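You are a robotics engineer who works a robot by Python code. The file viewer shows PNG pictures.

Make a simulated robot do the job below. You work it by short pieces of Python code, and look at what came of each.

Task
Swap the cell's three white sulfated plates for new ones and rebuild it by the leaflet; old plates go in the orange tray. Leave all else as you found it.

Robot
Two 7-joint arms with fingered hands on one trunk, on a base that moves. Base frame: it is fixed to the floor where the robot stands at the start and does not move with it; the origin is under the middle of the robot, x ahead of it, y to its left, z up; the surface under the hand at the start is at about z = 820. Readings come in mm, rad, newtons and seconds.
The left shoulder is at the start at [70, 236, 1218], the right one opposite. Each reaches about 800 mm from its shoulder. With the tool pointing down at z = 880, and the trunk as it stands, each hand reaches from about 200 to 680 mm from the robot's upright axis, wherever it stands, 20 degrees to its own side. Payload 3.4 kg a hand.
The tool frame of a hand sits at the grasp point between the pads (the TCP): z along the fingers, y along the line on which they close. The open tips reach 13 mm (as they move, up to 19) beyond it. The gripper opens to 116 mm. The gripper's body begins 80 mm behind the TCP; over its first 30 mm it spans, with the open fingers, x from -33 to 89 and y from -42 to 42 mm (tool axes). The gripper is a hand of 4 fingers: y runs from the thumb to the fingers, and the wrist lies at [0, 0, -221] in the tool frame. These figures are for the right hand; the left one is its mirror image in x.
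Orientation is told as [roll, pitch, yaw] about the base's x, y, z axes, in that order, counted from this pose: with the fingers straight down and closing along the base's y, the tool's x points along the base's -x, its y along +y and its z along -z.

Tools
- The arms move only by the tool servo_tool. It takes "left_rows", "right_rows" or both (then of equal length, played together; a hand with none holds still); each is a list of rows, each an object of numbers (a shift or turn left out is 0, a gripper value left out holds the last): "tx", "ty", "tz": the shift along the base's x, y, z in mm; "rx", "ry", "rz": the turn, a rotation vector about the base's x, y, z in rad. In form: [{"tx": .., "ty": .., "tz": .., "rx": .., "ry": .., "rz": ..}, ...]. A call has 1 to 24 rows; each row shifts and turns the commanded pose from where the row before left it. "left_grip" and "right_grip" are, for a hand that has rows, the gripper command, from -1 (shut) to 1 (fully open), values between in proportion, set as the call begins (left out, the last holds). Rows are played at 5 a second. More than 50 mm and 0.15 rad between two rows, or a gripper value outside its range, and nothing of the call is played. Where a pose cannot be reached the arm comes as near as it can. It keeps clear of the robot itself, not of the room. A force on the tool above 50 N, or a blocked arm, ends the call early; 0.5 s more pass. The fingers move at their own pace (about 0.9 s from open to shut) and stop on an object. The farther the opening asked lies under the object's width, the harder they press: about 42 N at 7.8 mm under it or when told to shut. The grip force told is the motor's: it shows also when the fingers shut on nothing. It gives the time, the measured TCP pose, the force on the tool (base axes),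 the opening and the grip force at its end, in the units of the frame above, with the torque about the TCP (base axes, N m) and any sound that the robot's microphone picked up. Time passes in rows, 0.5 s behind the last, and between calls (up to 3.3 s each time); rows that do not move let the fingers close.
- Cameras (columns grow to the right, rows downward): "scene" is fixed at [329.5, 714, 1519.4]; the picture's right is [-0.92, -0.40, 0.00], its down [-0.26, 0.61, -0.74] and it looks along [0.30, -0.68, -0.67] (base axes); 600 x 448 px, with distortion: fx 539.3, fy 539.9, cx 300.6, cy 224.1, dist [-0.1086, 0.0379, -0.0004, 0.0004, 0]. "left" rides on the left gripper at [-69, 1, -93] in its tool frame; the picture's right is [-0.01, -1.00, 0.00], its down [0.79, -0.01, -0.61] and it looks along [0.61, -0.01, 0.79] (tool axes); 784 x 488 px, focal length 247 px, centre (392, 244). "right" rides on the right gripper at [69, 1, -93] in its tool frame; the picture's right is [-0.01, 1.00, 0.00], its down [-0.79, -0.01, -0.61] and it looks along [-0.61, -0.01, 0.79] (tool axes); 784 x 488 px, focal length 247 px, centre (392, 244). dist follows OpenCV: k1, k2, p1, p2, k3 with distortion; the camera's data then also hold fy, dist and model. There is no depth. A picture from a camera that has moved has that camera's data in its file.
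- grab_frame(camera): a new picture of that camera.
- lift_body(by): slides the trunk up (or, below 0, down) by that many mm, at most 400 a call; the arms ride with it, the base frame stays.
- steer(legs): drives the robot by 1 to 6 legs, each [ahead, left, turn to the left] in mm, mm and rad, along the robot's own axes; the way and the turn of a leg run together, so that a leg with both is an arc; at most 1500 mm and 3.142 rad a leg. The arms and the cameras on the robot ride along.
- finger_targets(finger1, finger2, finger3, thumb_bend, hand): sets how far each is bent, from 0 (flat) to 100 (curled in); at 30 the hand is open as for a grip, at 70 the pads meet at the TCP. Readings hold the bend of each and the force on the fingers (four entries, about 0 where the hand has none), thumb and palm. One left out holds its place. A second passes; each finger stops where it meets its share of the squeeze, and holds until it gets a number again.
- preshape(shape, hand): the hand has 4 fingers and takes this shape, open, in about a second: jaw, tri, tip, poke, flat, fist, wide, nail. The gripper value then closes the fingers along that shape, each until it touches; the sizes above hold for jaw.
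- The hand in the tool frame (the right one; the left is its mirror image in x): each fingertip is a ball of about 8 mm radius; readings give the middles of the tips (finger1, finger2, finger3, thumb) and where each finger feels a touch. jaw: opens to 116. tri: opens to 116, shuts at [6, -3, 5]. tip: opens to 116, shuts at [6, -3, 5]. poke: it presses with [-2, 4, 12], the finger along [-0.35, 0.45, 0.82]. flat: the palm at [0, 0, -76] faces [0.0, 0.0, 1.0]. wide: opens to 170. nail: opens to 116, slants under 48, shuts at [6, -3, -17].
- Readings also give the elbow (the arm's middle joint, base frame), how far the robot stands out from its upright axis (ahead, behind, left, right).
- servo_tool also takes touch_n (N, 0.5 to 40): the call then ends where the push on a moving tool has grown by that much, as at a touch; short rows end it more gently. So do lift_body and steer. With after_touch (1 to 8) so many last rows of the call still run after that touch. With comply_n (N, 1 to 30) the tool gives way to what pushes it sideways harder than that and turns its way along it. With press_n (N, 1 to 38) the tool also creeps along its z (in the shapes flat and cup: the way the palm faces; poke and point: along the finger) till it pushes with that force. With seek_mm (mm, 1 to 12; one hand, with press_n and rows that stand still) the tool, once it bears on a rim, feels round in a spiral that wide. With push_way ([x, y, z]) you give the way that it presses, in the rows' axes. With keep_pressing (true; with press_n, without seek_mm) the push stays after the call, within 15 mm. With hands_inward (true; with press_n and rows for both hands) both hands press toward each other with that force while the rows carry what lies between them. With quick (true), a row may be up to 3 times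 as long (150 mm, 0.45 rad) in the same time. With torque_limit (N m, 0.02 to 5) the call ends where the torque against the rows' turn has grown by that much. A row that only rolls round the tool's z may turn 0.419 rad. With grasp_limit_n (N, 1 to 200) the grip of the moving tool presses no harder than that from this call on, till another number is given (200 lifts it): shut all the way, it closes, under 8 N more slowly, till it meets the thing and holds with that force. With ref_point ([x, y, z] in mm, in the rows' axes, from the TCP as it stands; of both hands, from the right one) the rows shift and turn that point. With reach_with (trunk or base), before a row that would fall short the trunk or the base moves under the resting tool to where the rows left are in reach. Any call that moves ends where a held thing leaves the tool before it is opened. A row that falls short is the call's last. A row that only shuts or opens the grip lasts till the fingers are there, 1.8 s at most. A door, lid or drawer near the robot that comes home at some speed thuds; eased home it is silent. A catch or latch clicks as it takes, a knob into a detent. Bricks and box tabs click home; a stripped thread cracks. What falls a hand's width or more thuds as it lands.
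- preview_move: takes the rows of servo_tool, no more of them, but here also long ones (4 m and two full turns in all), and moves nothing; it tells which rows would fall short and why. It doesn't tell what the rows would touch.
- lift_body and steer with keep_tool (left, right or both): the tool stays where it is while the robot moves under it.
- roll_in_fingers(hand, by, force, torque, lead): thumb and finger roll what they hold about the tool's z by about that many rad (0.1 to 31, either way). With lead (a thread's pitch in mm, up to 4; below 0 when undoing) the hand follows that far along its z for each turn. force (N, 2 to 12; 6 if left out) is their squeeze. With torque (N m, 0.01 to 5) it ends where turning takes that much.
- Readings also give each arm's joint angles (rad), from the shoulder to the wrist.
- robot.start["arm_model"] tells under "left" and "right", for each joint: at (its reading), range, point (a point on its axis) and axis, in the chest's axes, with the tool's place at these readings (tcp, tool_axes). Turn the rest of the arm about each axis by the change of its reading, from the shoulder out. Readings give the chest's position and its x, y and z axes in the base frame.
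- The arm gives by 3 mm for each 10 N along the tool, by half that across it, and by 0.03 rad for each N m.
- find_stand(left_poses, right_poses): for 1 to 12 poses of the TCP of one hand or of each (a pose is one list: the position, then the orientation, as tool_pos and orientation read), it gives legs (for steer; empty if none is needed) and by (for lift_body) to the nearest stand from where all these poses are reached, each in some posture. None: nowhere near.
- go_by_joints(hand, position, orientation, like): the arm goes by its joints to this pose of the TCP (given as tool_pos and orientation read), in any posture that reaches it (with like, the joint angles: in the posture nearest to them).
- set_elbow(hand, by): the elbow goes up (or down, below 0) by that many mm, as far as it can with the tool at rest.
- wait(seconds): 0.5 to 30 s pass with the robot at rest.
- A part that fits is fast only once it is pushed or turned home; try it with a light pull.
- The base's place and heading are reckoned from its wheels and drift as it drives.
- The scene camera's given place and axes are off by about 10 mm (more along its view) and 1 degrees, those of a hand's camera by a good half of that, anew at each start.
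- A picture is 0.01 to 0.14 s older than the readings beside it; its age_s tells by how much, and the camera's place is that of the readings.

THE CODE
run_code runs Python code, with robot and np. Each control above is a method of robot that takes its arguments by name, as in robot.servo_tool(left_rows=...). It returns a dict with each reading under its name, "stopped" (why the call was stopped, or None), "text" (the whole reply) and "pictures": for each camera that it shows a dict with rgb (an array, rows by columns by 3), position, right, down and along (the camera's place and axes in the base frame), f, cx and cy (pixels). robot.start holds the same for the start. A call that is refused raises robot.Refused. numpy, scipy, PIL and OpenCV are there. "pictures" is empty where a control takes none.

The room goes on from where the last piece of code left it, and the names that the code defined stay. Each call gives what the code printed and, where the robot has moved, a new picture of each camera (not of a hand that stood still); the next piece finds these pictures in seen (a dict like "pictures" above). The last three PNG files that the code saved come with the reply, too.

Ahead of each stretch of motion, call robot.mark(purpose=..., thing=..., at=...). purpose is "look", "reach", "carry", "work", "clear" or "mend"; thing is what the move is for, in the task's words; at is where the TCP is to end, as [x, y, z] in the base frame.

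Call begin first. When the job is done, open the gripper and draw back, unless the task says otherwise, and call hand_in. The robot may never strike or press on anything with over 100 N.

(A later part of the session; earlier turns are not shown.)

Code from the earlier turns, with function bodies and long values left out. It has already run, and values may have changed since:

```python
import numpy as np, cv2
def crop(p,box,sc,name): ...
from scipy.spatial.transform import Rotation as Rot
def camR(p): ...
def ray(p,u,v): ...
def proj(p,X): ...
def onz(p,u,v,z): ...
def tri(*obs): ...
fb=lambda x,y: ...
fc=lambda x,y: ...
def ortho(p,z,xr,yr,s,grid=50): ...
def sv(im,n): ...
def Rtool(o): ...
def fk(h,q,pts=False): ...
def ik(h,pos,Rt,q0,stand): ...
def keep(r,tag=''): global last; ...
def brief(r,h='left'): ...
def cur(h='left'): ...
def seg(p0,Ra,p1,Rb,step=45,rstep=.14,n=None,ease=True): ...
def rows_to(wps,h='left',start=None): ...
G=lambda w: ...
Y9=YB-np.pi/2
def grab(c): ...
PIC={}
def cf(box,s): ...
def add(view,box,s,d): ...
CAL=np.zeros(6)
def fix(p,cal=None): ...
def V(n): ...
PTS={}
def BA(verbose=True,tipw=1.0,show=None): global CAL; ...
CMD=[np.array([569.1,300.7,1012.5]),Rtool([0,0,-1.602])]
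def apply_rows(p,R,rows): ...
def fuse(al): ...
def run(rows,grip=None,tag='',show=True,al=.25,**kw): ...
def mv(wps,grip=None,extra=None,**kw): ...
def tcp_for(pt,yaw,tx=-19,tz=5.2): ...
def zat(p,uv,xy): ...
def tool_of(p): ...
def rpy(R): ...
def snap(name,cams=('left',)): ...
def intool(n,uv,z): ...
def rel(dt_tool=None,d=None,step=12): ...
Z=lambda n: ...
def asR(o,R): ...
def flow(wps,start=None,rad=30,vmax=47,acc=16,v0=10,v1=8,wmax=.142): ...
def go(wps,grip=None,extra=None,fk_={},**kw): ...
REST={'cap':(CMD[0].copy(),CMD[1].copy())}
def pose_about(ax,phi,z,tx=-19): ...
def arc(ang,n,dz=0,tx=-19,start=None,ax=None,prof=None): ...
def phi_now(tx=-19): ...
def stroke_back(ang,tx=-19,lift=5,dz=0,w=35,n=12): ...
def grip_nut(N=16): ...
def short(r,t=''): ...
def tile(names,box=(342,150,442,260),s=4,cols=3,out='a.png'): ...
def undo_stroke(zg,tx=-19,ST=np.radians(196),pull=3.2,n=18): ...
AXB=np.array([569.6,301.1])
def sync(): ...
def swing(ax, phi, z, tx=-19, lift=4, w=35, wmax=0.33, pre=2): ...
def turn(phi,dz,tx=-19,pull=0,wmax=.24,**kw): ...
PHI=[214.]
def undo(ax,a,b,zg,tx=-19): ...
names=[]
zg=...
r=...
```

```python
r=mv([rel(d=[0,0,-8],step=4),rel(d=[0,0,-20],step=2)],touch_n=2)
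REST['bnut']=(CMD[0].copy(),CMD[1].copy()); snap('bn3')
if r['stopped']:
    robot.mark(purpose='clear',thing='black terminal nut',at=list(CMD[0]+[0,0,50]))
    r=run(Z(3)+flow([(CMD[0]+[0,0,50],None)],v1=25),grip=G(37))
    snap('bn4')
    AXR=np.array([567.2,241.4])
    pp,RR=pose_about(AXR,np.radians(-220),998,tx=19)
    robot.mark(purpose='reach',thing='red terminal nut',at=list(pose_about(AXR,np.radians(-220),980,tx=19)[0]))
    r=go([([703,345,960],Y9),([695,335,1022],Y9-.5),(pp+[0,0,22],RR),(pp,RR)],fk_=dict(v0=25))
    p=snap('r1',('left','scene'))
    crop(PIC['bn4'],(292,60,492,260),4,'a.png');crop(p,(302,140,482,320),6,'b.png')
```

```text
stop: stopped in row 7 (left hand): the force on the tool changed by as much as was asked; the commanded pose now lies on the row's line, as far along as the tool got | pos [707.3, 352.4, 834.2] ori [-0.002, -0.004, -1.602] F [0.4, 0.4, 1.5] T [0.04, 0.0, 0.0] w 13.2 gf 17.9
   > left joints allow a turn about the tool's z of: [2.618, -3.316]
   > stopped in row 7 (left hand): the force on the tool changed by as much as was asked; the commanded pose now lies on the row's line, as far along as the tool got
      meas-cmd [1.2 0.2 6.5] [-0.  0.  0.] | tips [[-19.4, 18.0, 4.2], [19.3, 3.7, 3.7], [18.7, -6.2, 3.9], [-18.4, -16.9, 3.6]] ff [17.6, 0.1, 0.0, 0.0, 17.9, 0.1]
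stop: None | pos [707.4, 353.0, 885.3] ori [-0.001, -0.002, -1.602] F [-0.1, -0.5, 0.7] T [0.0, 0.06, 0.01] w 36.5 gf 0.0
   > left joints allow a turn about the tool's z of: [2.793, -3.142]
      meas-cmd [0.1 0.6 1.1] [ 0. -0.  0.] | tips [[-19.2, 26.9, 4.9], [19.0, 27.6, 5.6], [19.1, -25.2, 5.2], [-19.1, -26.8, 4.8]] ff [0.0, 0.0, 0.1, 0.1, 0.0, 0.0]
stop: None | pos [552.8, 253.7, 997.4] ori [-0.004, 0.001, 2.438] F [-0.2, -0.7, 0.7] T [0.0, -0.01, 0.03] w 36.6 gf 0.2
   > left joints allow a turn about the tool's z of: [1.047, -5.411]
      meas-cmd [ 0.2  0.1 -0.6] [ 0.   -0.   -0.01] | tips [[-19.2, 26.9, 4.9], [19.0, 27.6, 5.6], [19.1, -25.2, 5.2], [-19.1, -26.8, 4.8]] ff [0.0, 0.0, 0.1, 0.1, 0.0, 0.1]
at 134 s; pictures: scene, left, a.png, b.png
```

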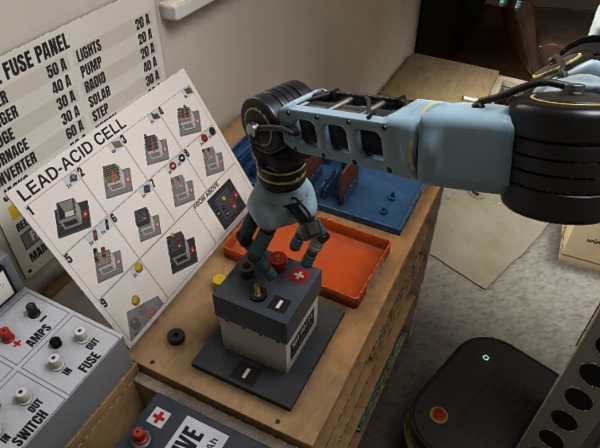

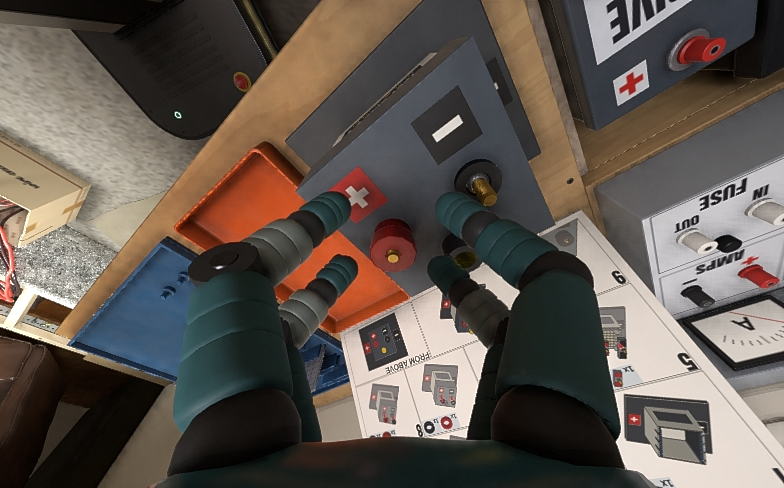

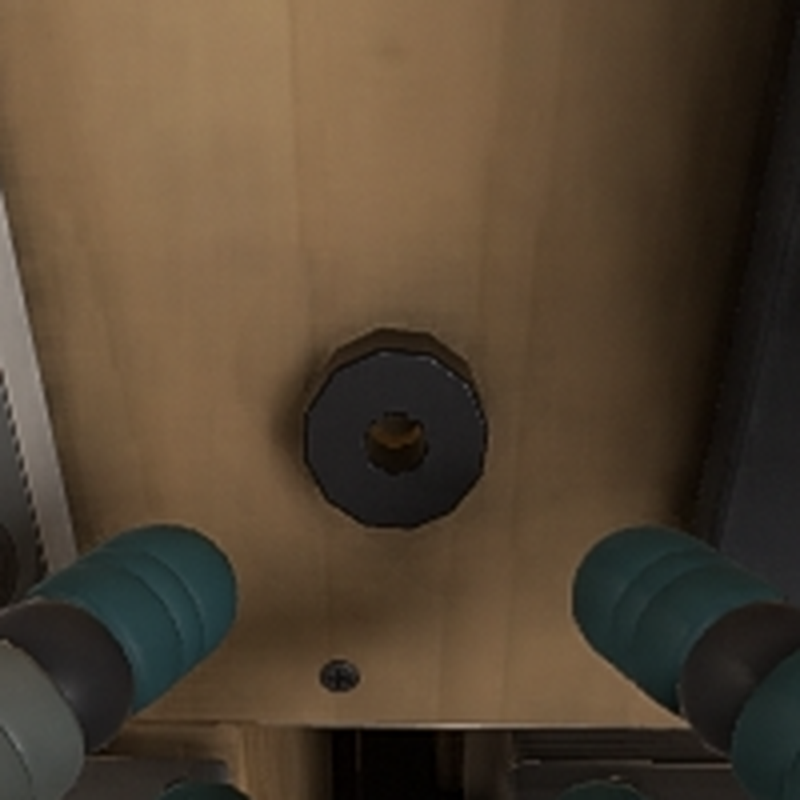

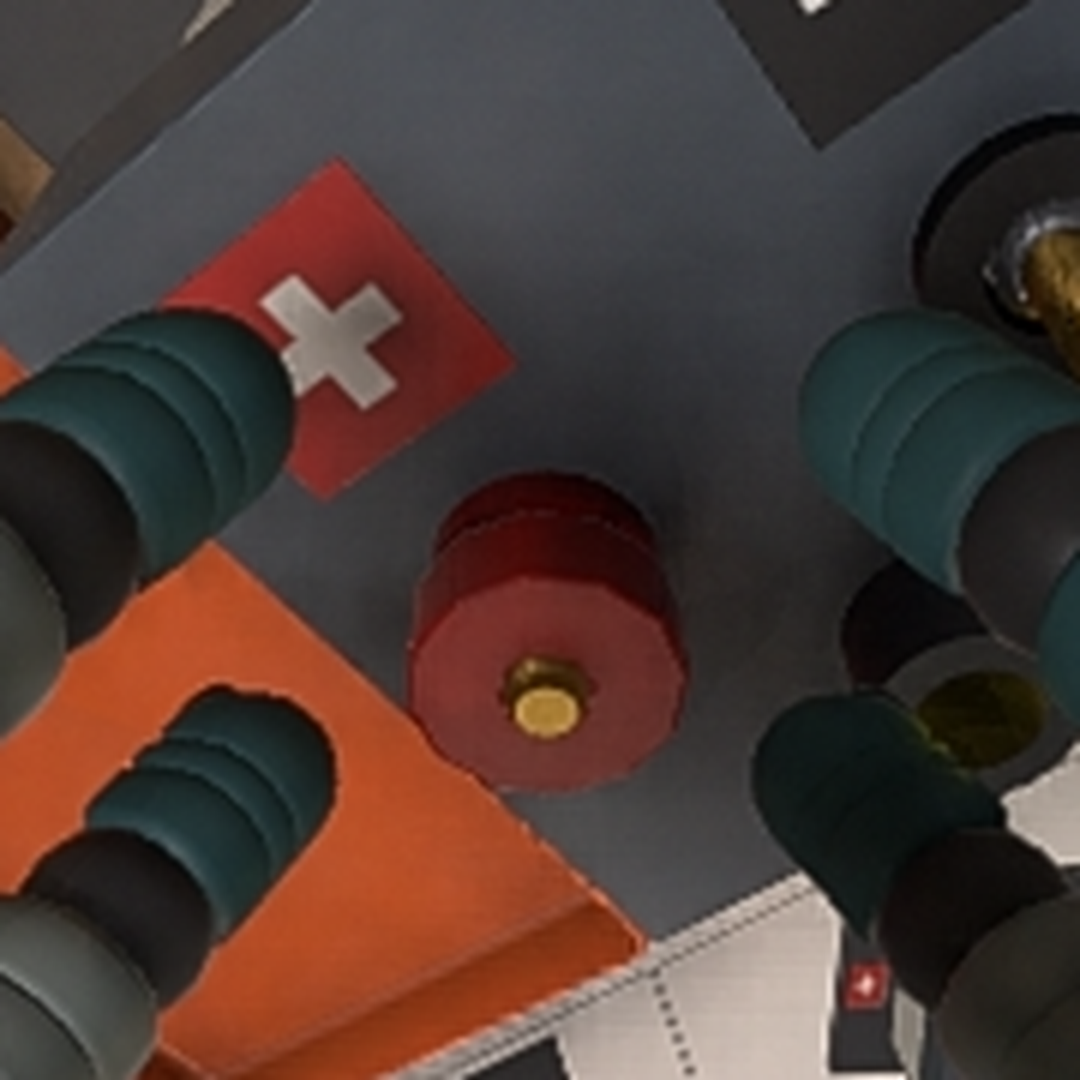

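```python
f=cf((302,140),6)
add('r1',(302,140),6,{'rpost':(547,712),'pl_c3':(516,364),'pl_c2':(337,156),'pl_c4':(328,501),'mi_c4':(821,151),'plus_lid':(333,342)})
BA(verbose=False); print({k:PTS[k].round(1) for k in ('bpost','rpost','pl_c3','mi_c4')},CAL)
X,T=intool('r1',f(547,712),982.6); print(X,T)
r=mv([rel([T[0]-19,T[1],5]),rel([T[0]-19,T[1],T[2]+2.0],step=6)],grip=G(33))
r=run(Z(6),grip=-1,grasp_limit_n=22,al=0); snap('r2')
print(CMD[0]+CMD[1]@[19,0,0])
robot.mark(purpose='work',thing='red terminal nut (unscrew)',at=list(pose_about(AXR,np.radians(-24),982,tx=19)[0]))
PHI[0]=-220
dzs=np.full(24,.7/24)
r=run(arc(np.radians(194),24,dz=dzs,tx=19,prof=[.6,.8]+[1]*22),torque_limit=.55,al=0); PHI[0]=-26
snap('r3',('left','scene'))
tile(['r2','r3'],box=(322,170,462,330),s=4.5,cols=2)
```

```text
{'bpost': array([569.3, 302.2, 980.9]), 'rpost': array([566.9, 241.9, 983.4]), 'pl_c3': array([546.3, 255.7, 959.7]), 'mi_c4': array([547.7, 290.2, 959. ])} [ 0.07 -4.4  -1.73  0.01 -0.   -0.  ]
[567.95 241.62 982.6 ] [21.31 -0.17 17.47]
stop: None | pos [555.2, 251.9, 978.3] ori [-0.006, 0.001, 2.438] F [-0.1, -0.5, 0.0] T [-0.03, 0.0, -0.02] w 32.8 gf 0.1
   > left joints allow a turn about the tool's z of: [1.047, -5.411]
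      meas-cmd [ 0.6 -0.4 -0.1] [ 0. -0. -0.] | tips [[-19.3, 24.5, 5.2], [18.4, 24.8, 4.2], [19.0, -24.9, 4.5], [-18.9, -24.9, 4.8]] ff [0.0, 0.0, 0.0, 0.0, 0.0, 0.0]
stop: None | pos [553.9, 252.4, 978.5] ori [-0.006, -0.001, 2.439] F [0.4, 0.7, -1.1] T [0.03, 0.0, 0.01] w 7.7 gf 22.2
   > left joints allow a turn about the tool's z of: [1.047, -5.411]
      meas-cmd [-0.8  0.2  0.1] [ 0. -0. -0.] | tips [[-19.2, 6.1, 2.3], [18.6, 18.6, 3.8], [18.7, -18.7, 4.6], [-18.7, -4.4, 3.0]] ff [0.0, 19.2, 19.6, 0.0, 0.1, 0.0]
[569.25 239.94 978.37]
stop: None | pos [586.0, 231.8, 976.8] ori [0.004, 0.004, -0.452] F [-2.6, 3.0, 1.6] T [0.07, 0.01, -0.09] w 7.4 gf 21.6
   > left joints allow a turn about the tool's z of: [4.538, -1.396]
      meas-cmd [-0.3  0.2 -2.3] [0.01 0.   0.  ] | tips [[-19.2, 6.1, 2.3], [19.4, 18.0, 4.2], [18.7, -18.7, 4.6], [-18.7, -4.4, 3.0]] ff [0.1, 20.7, 19.5, 0.0, 0.0, 0.0]
at 150 s; pictures: scene, left, a.png
```

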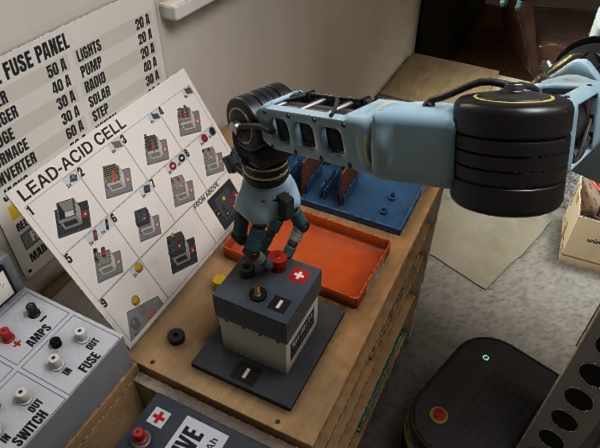

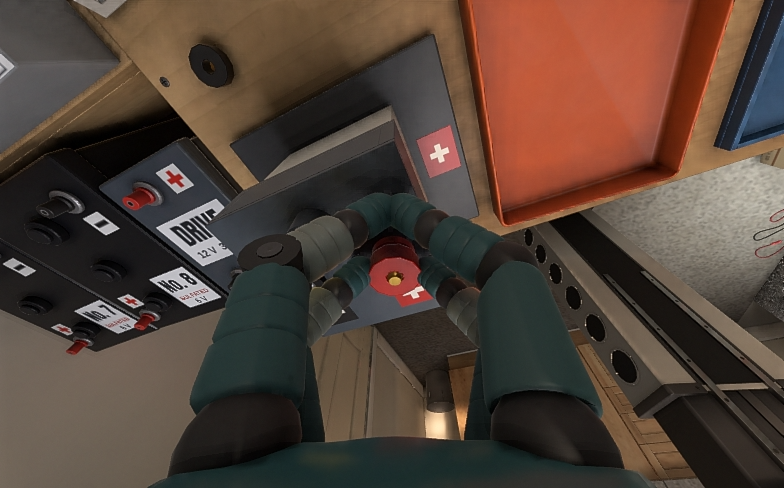

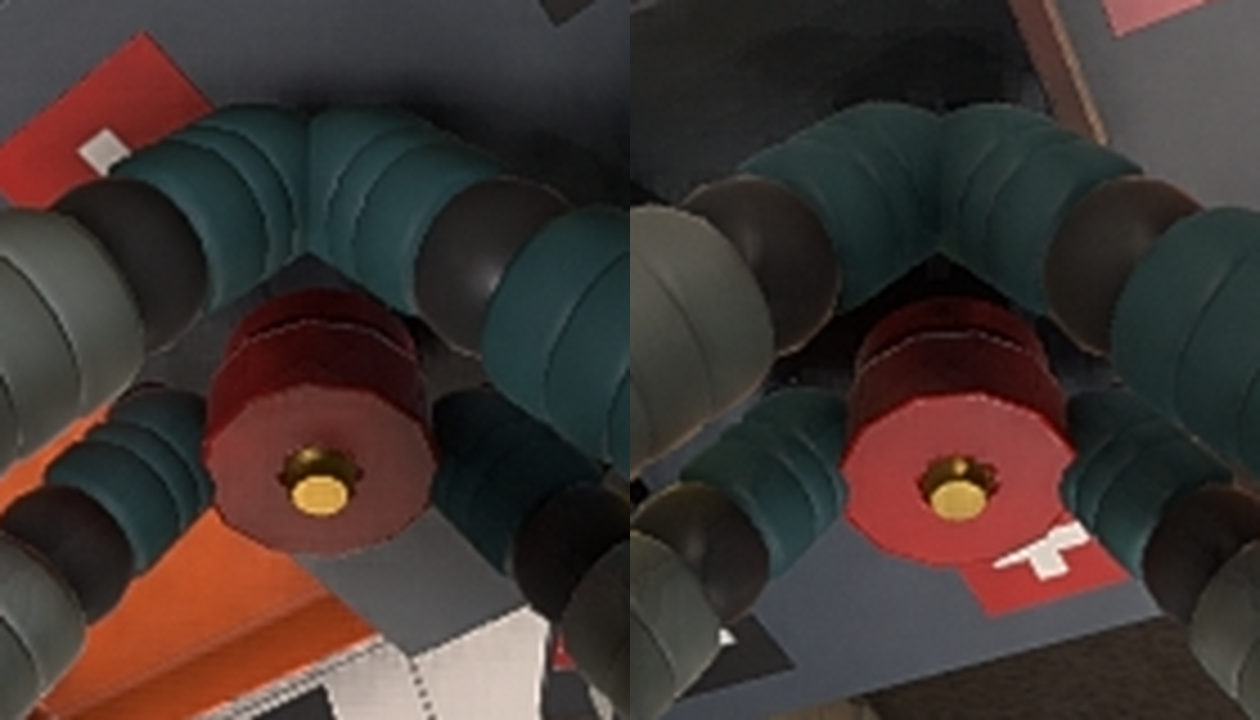

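```python
AXR=np.array([567.6,241.3])
def undo(ax,a,b,zg,tx=-19,pull=3.2,w=34):
    fuse(.7); CMD[0][2]=last['left_tool_pos'][2]+.6
    r=swing(ax,a,zg,tx=tx,w=w); short(r,'   back')
    if r['stopped']: return r
    r=grip_nut(18); fuse(.7)
    return turn(b,1.25*(b-a)/360,tx=tx,pull=pull)
names=[];zg=980.5
for i in range(2,7):
    r=undo(AXR,-222,-25,zg,tx=19,pull=0); short(r,f'stroke{i}'); snap(f'v{i}'); names.append(f'v{i}'); zg+=.7
    if r['stopped'] or np.linalg.norm(r['left_wrist_force'])>7: break
tile(['r3']+names,box=(342,200,442,320),cols=3,s=4.5)
```

```text
back None [553.4, 254.0, 981.7] cmd [553.5 254.  980.5] F [0.5, -0.4, -0.1] Tz 0.0 ff [0.0, 0.0, 0.0, 0.1, 0.1, 0.1] []
stroke2 None [586.3, 232.6, 980.3] cmd [584.7 233.6 981.7] F [1.4, 0.0, -0.1] Tz -0.08 ff [0.0, 15.7, 15.7, 0.0, 0.0, 0.1] []
   back None [551.6, 254.2, 981.7] cmd [553.5 254.  981.2] F [-0.2, 0.0, 0.3] Tz 0.0 ff [0.0, 0.0, 0.1, 0.1, 0.0, 0.0] []
stroke3 None [586.4, 232.3, 983.7] cmd [583.7 233.9 981.9] F [5.7, -1.7, 1.9] Tz -0.07 ff [0.1, 17.8, 15.8, 0.1, 0.0, 0.0] []
   back None [553.2, 255.1, 980.2] cmd [553.5 254.  981.9] F [-1.3, 0.6, -0.1] Tz 0.01 ff [0.0, 0.1, 0.0, 0.0, 0.0, 0.0] []
stroke4 None [584.6, 233.7, 980.6] cmd [584.7 233.6 981.3] F [3.5, 0.6, 2.1] Tz -0.09 ff [0.1, 17.8, 15.1, 0.0, 0.0, 0.0] []
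   back None [552.8, 254.5, 981.8] cmd [553.5 254.  982.6] F [0.1, 0.3, -1.5] Tz 0.03 ff [0.0, 0.0, 0.1, 0.1, 0.0, 0.1] []
stroke5 None [583.6, 233.6, 981.1] cmd [583.6 233.2 982.3] F [3.8, 1.5, 2.0] Tz -0.13 ff [0.0, 18.3, 15.1, 0.1, 0.0, 0.0] []
   back None [552.3, 254.4, 982.6] cmd [553.5 254.  983.3] F [0.8, -0.5, 0.1] Tz -0.02 ff [0.1, 0.0, 0.1, 0.0, 0.1, 0.1] []
stroke6 None [584.2, 234.2, 983.3] cmd [584.  233.6 983.2] F [1.7, -1.2, -0.3] Tz -0.02 ff [0.0, 14.4, 15.1, 0.1, 0.1, 0.0] []
at 220 s; pictures: scene, left, a.png
```

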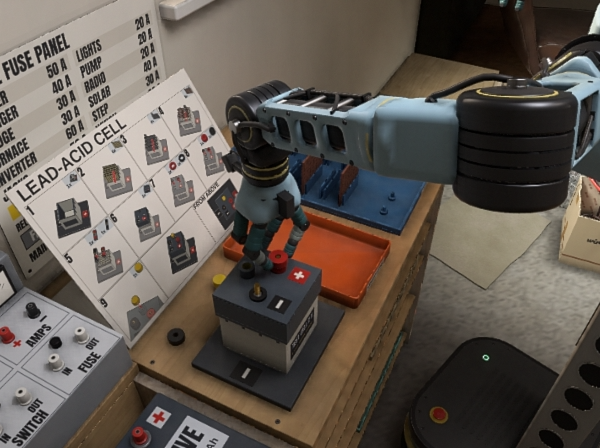

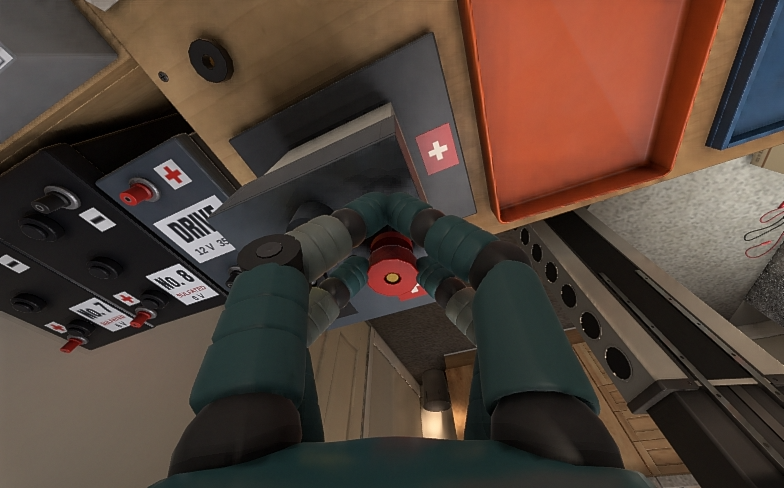

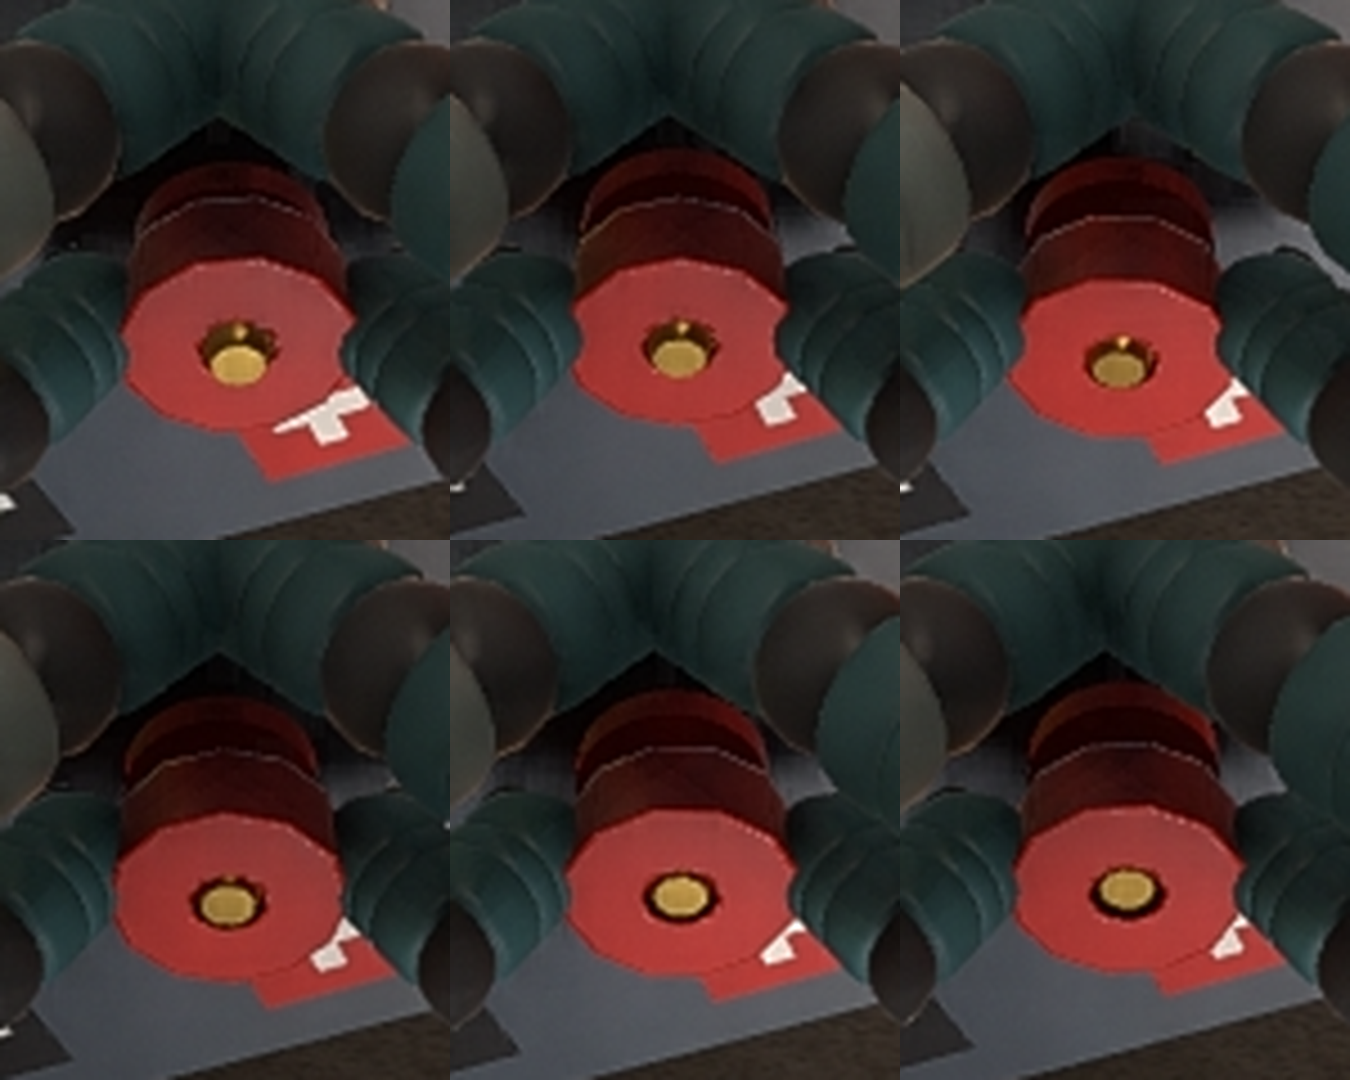

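```python
AXR=np.array([568.1,241.2]); names=[]
for i in range(7,10):
    r=undo(AXR,-222,-25,zg,tx=19,pull=3.5); short(r,f'stroke{i}'); snap(f'v{i}'); names.append(f'v{i}'); zg+=.7
    if r['stopped'] or r['left_wrist_force'][2]>-1.8: break
tile(['v6']+names,box=(342,200,442,320),cols=2,s=5)
```

```text
back None [553.7, 254.5, 981.9] cmd [554.  253.9 984. ] F [-0.3, -0.2, 0.1] Tz -0.01 ff [0.0, 0.0, 0.0, 0.1, 0.0, 0.0] []
stroke7 None [585.1, 232.8, 984.4] cmd [585.2 233.3 986.8] F [-0.6, 1.5, -4.2] Tz -0.03 ff [0.1, 14.9, 14.7, 0.1, 0.0, 0.1] []
   back None [552.9, 254.1, 986.7] cmd [554.  253.9 984.7] F [-0.9, 0.4, -0.1] Tz 0.0 ff [0.0, 0.0, 0.1, 0.0, 0.1, 0.0] []
stroke8 None [583.4, 233.8, 989.0] cmd [584.7 233.7 990.1] F [-0.3, -0.2, -0.5] Tz -0.02 ff [0.0, 15.3, 15.3, 0.0, 0.0, 0.0] []
at 242 s; pictures: scene, left, a.png
```

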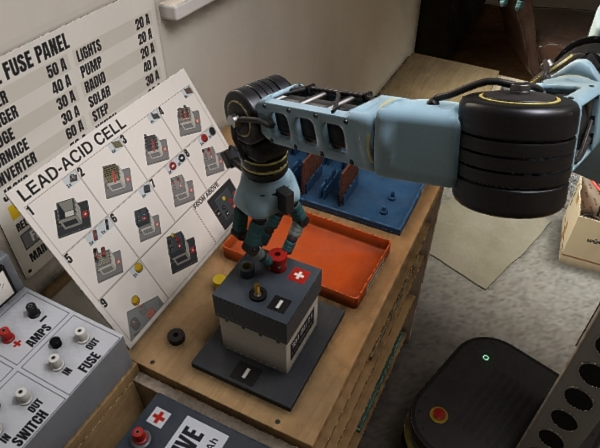

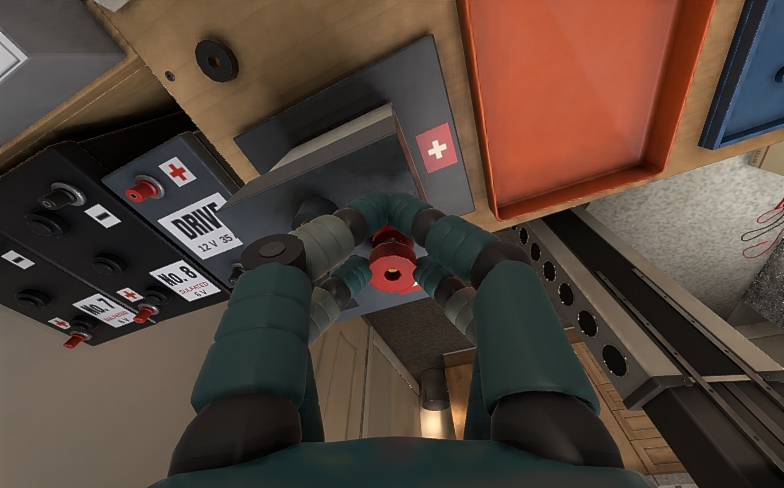

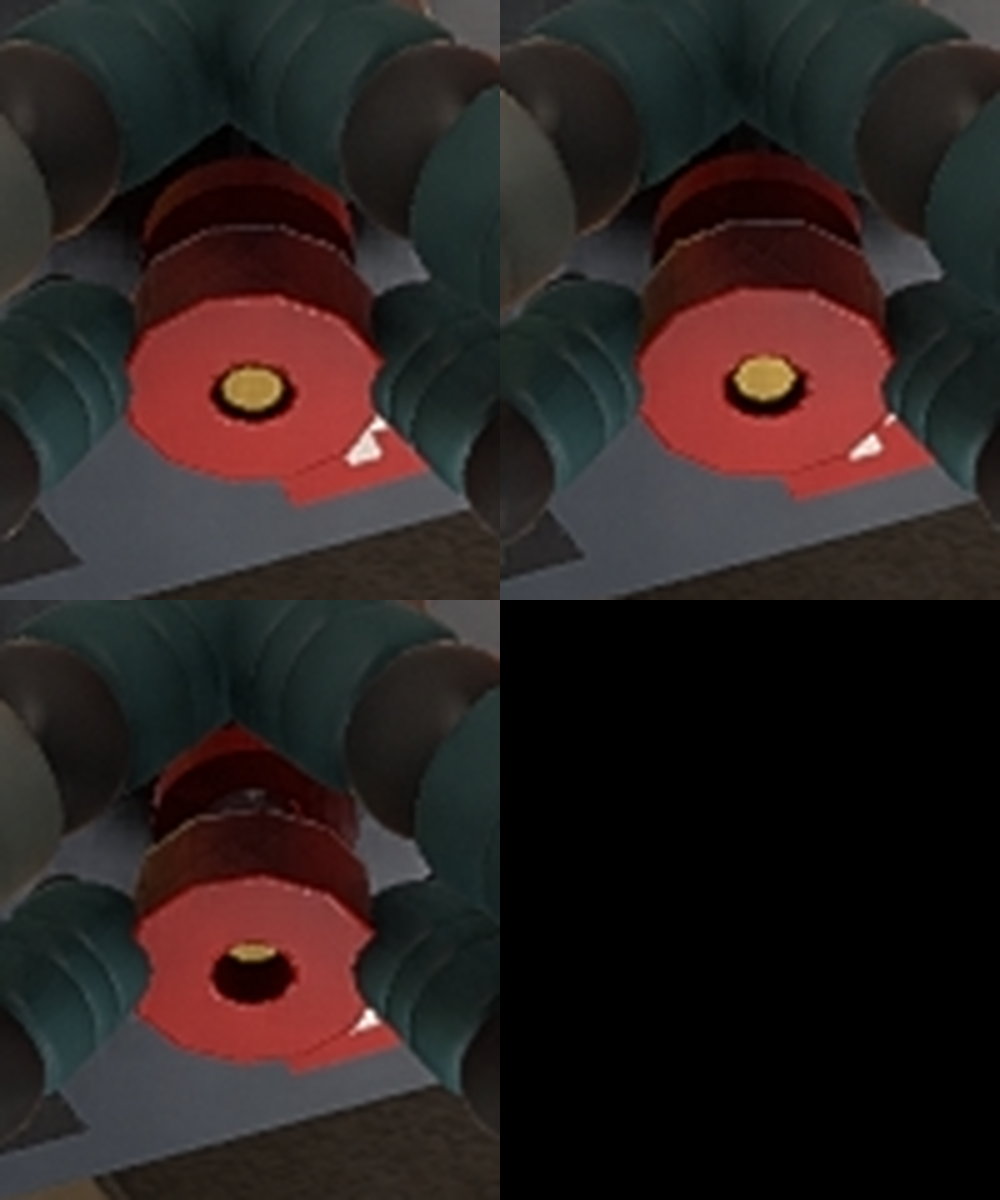

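```python
robot.mark(purpose='carry',thing='red terminal nut (to the bench behind the cell)',at=[704,259,834])
fuse(.7)
r=mv([rel(d=[0,0,16],step=4)],touch_n=5)
snap('rn1')
if not r['stopped']:
    r=go([(CMD[0]+[0,0,16],None),([700,259,1015],Y9+.05),([704,259,930],Y9),([704,259,846],Y9)])
    snap('rn2')
    r=mv([rel(d=[0,0,-6],step=3),rel(d=[0,0,-18],step=2)],touch_n=2)
    REST['rnut']=(CMD[0].copy(),CMD[1].copy()); snap('rn3',('left','scene'))
    tile(['rn1','rn3'],box=(322,170,462,330),s=4.5,cols=2)
crop(PIC['r1'],(440,140,530,230),10,'b.png')
crop(PIC['rn3_scene'],(230,240,310,320),12,'c.png')
```

```text
stop: None | pos [584.6, 233.6, 1006.9] ori [0.0, 0.006, -0.437] F [-0.7, -0.4, -0.1] T [-0.01, -0.03, 0.03] w 4.1 gf 18.5
   > left joints allow a turn about the tool's z of: [4.538, -1.396]
      meas-cmd [ 0.8 -0.2  1.6] [ 0.  0. -0.] | tips [[-18.6, 7.5, 4.6], [18.9, 18.8, 3.9], [19.0, -17.1, 4.4], [-19.3, -2.7, 3.5]] ff [0.0, 15.4, 15.4, 0.0, 0.0, 0.1]
stop: None | pos [704.0, 257.5, 851.8] ori [0.001, -0.009, -1.602] F [-0.1, 1.4, 11.9] T [-0.27, 0.05, -0.01] w 4.9 gf 18.0
   > left joints allow a turn about the tool's z of: [3.142, -2.967]
      meas-cmd [ 0.  -1.5  5.8] [-0.01 -0.    0.  ] | tips [[-19.6, 8.0, 4.6], [18.9, 18.8, 3.9], [19.0, -17.1, 4.4], [-18.6, -2.9, 3.1]] ff [0.1, 15.3, 15.3, 0.0, 0.0, 0.0]
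stop: stopped in row 2 (left hand): the force on the tool changed by as much as was asked; the commanded pose now lies on the row's line, as far along as the tool got | pos [705.7, 258.0, 852.3] ori [0.0, -0.011, -1.603] F [0.7, -0.3, 4.0] T [-0.08, 0.01, 0.01] w 4.8 gf 18.1
   > left joints allow a turn about the tool's z of: [3.142, -2.967]
   > stopped in row 2 (left hand): the force on the tool changed by as much as was asked; the commanded pose now lies on the row's line, as far along as the tool got
      meas-cmd [ 1.7 -1.  24.3] [-0.01  0.    0.  ] | tips [[-19.6, 8.0, 4.6], [18.9, 18.8, 3.9], [19.0, -17.1, 4.4], [-18.6, -2.9, 3.1]] ff [0.0, 15.3, 15.3, 0.0, 0.0, 0.0]
at 248 s; pictures: scene, left, a.png, b.png, c.png
```

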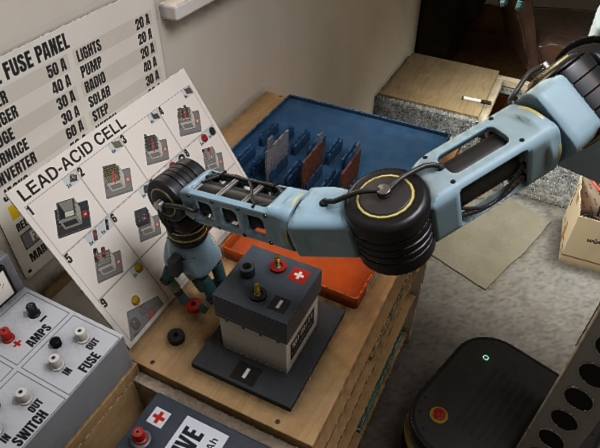

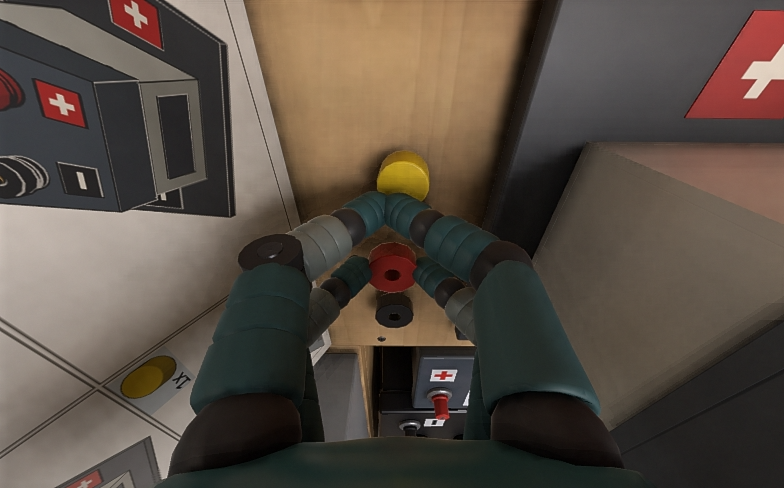

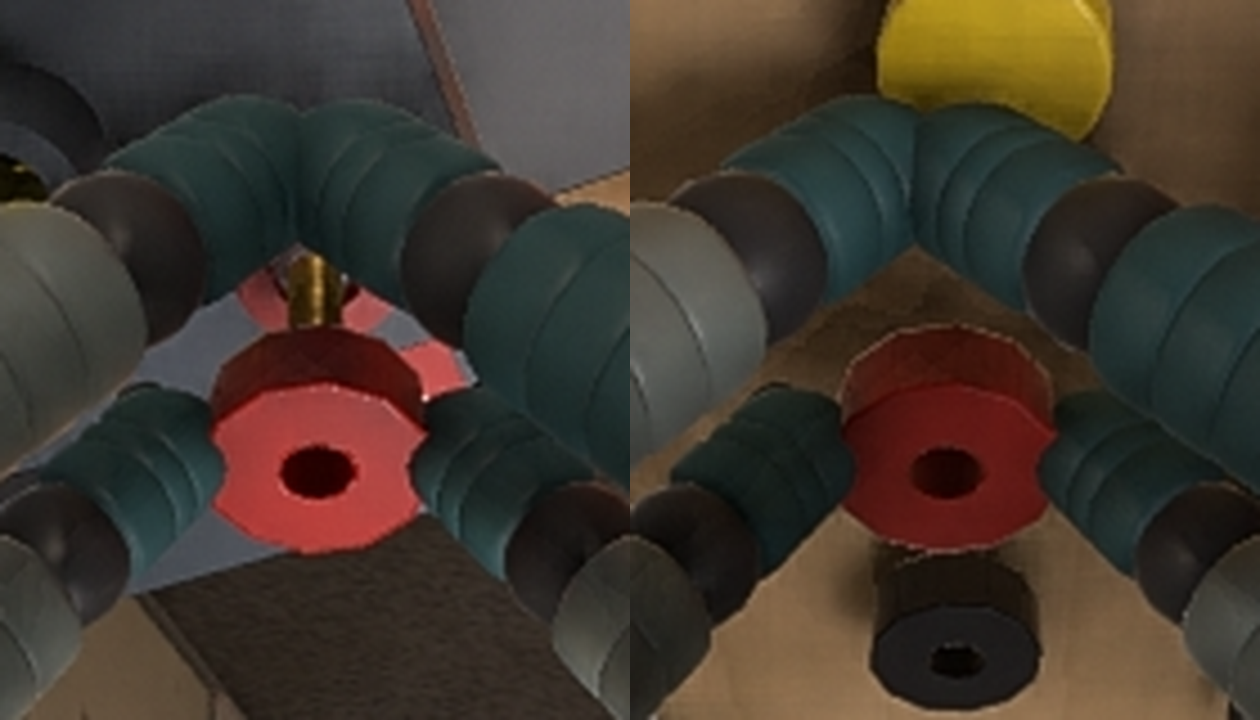

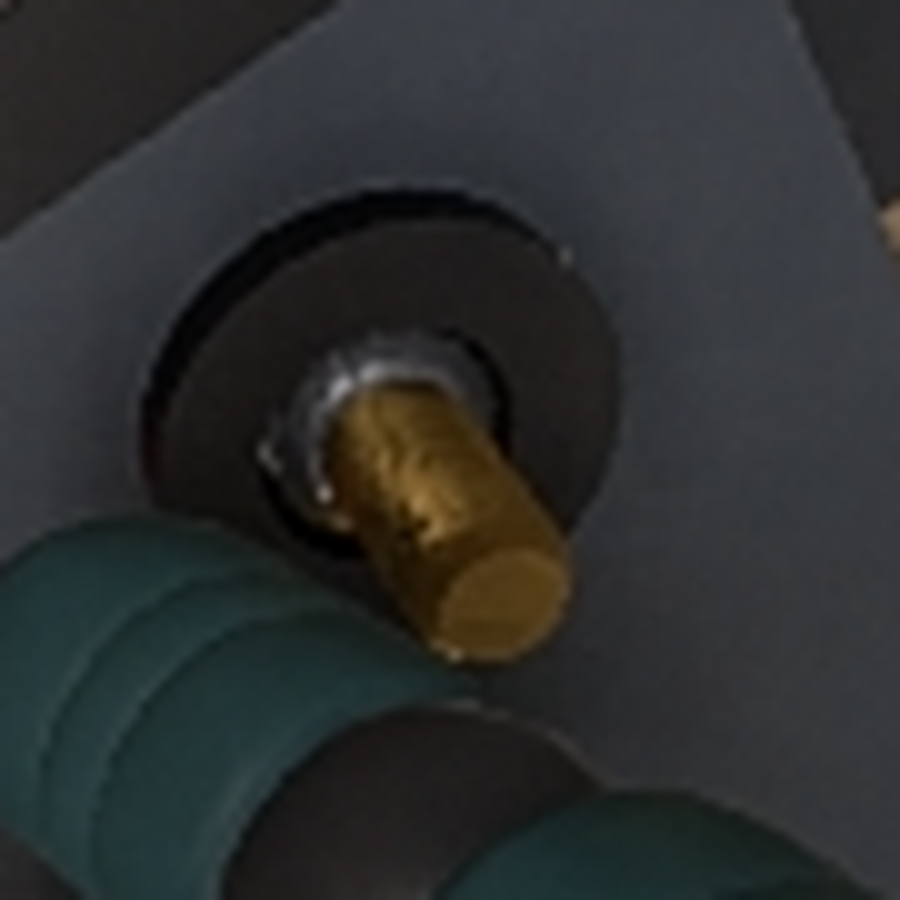

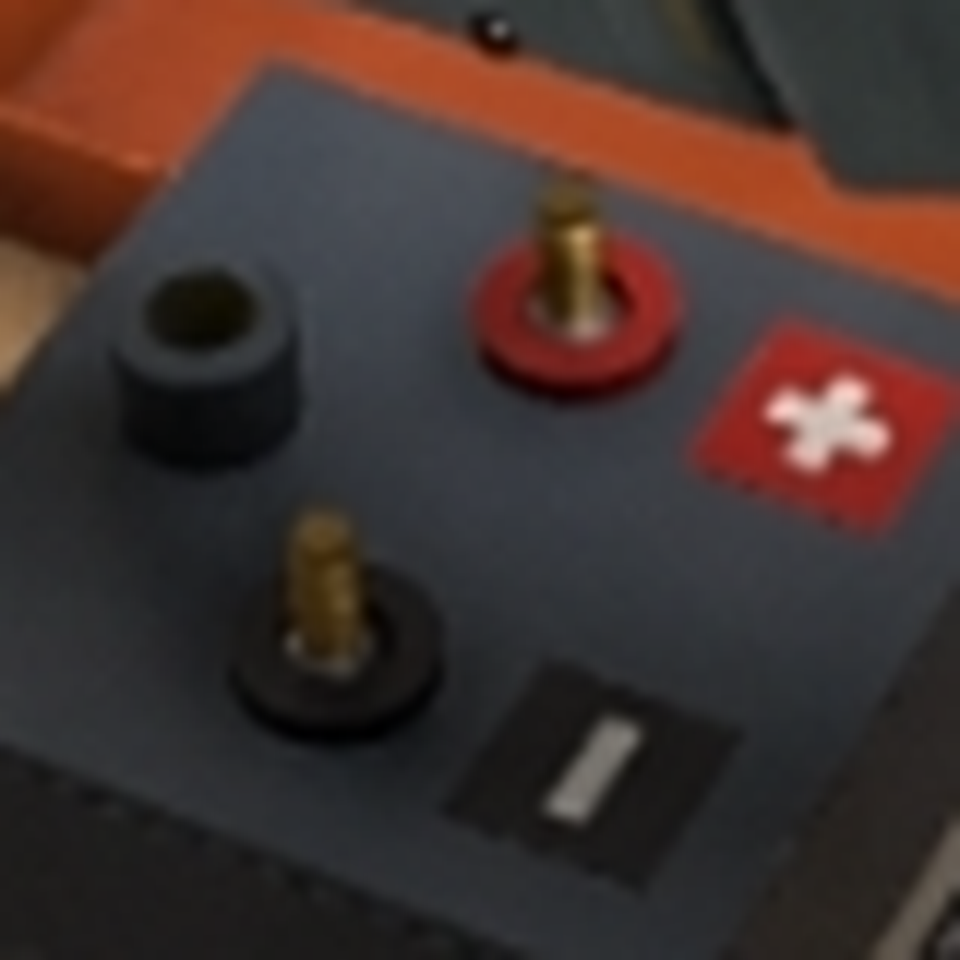

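```python
def blob(p,col='y'):
    im=p['rgb'].astype(int); R_,G_,B_=im[...,0],im[...,1],im[...,2]
    m=(R_>110)&(G_>0.72*R_)&(B_<0.3*R_)
    n,lab,st,ce=cv2.connectedComponentsWithStats(m.astype(np.uint8)); return [(ce[i].round(1),st[i,4]) for i in range(1,n) if st[i,4]>60]
for k in ('cap4','n1','n4','n7','bn1','rn1','rn2','rn3'):
    print(k,PIC[k]['tp'].round(1),[(c,a,onz(V(k),*c,836).round(1)) for c,a in blob(PIC[k])])
for k in ('n1_scene','r3_scene'): print(k,[(c,a,onz(PIC[k],*c,836).round(1)) for c,a in blob(PIC[k])])
print(last['text'])
tile(['rn2','rn3'],box=(302,100,482,340),s=3.5,cols=2)
```

```text
cap4 [700.2 220.7 890.2] [(array([393.1, 172.6]), np.int32(1144), array([699.1, 205. , 836. ])), (array([146.5, 206.7]), np.int32(176), array([863.5, 224. , 836. ]))]
n1 [ 568.   302.8 1002.3] [(array([221.5,  21.5]), np.int32(1127), array([698.7, 205.5, 836. ])), (array([ 93.8, 152.2]), np.int32(365), array([875.1, 300.4, 836. ])), (array([171.9, 184.2]), np.int32(141), array([814.8, 337.2, 836. ]))]
n4 [586.7 308.7 998.5] []
n7 [553.  290.6 979.2] [(array([597.3,  55.9]), np.int32(957), array([701.2, 202.9, 836. ]))]
bn1 [ 553.1  288.9 1005. ] [(array([576.4,  57.9]), np.int32(777), array([700.6, 204. , 836. ]))]
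rn1 [ 582.7  232.6 1006. ] []
rn2 [703.2 257.7 851.8] [(array([404.2, 174.9]), np.int32(1450), array([697.2, 227.8, 836. ]))]
rn3 [703.5 258.3 852.2] [(array([404.9, 173.5]), np.int32(1495), array([697.1, 227.9, 836. ]))]
n1_scene [(array([ 13.4, 212. ]), np.int32(74), array([1176. ,  209.1,  836. ])), (array([218.1, 278.9]), np.int32(67), array([705.8, 198.5, 836. ]))]
r3_scene [(array([ 13.4, 212.1]), np.int32(75), array([1175.8,  209.4,  836. ]))]
clock: 247.6
left_tool_pos: [705.7, 258.0, 852.3]
left_orientation: [0.0, -0.011, -1.603]
left_wrist_force: [0.7, -0.3, 4.0]
left_torque: [-0.08, 0.01, 0.01]
left_gripper_width: 4.8
left_grip_force: 18.1
left_shape: tip
left_bend: [70.0, 63.0, 64.0, 70.0]
left_finger forces: [0.0, 15.3, 15.3, 0.0, 0.0, 0.0]
left_fingertips: [[-19.6, 8.0, 4.6], [18.9, 18.8, 3.9], [19.0, -17.1, 4.4], [-18.6, -2.9, 3.1]]
left_touch: [-, [18.1, 13.2, 3.3], [19.0, -12.7, 4.6], -]
left_joint angles: [0.571, 1.208, -0.656, 1.14, 1.326, -1.395, 0.112]
left_elbow: [404.5, 273.7, 1134.2]
right_tool_pos: [348.9, -591.3, 1135.2]
right_orientation: [-0.002, 0.001, -0.345]
right_wrist_force: [-0.1, 0.3, -0.6]
right_torque: [-0.03, 0.02, 0.02]
right_gripper_width: 115.8
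right_grip_force: 0.0
right_shape: jaw
right_bend: [30.0, 30.0, 30.0, 30.0]
right_finger forces: [0.0, 0.0, 0.0, 0.0, 0.0, 0.0]
right_fingertips: [[19.6, 66.5, 5.2], [-20.0, 65.4, 4.6], [-19.1, -65.8, 4.9], [18.8, -65.6, 5.1]]
right_joint angles: [1.815, 1.372, -1.384, 1.976, 1.794, -1.941, -0.922]
right_elbow: [70.2, -650.6, 1241.9]
left joints allow a turn about the tool's z of: [3.142, -2.967]
trunk travel left (down, up): [-724.0, 216.0]
robot x, y, heading: [96.8, -126.8, -0.345]
stands out: [495.0, 263.0, 614.0, 564.0]
chest position: [103.4, -129.1, 1217.4]
chest axes: [[0.9413, -0.3376, -0.0019], [0.3376, 0.9413, -0.0002], [0.0019, -0.0004, 1.0]]
stopped in row 2 (left hand): the force on the tool changed by as much as was asked; the commanded pose now lies on the row's line, as far along as the tool got
at 248 s; pictures: a.png
```

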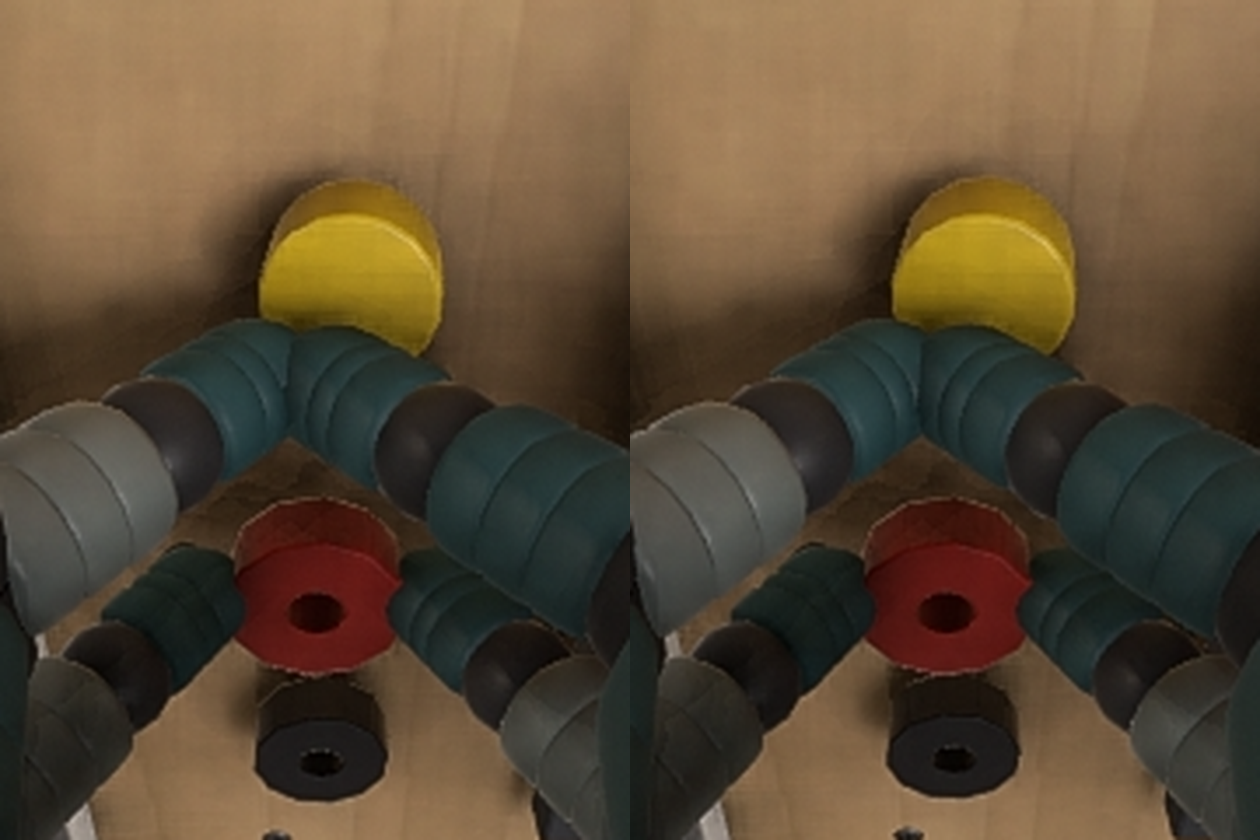

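```python
robot.mark(purpose='mend',thing='red terminal nut (set down clear of the cap)',at=[705,273,834])
r=mv([([705,258.5,859],Y9,4),([705,273.5,859],Y9,6),([705,273.5,842],Y9,5),([705,273.5,828],Y9,2)],touch_n=2.5)
REST['rnut']=(CMD[0].copy(),CMD[1].copy()); p=snap('rn4',('left','scene'))
crop(p,(302,80,482,340),4,'a.png')
```

```text
stop: stopped in row 14 (left hand): the force on the tool changed by as much as was asked; the commanded pose now lies on the row's line, as far along as the tool got | pos [704.6, 274.1, 836.8] ori [0.001, 0.007, -1.606] F [-0.2, 0.7, -0.2] T [0.04, -0.01, -0.04] w 4.7 gf 17.9
   > left joints allow a turn about the tool's z of: [2.967, -2.967]
   > stopped in row 14 (left hand): the force on the tool changed by as much as was asked; the commanded pose now lies on the row's line, as far along as the tool got
      meas-cmd [-0.4  0.6  8.8] [ 0.01 -0.   -0.  ] | tips [[-19.6, 8.0, 4.6], [18.9, 18.8, 3.9], [19.3, -16.9, 3.8], [-18.6, -2.9, 3.1]] ff [0.0, 16.3, 16.2, 0.0, 0.1, 0.0]
at 251 s; pictures: scene, left, a.png
```

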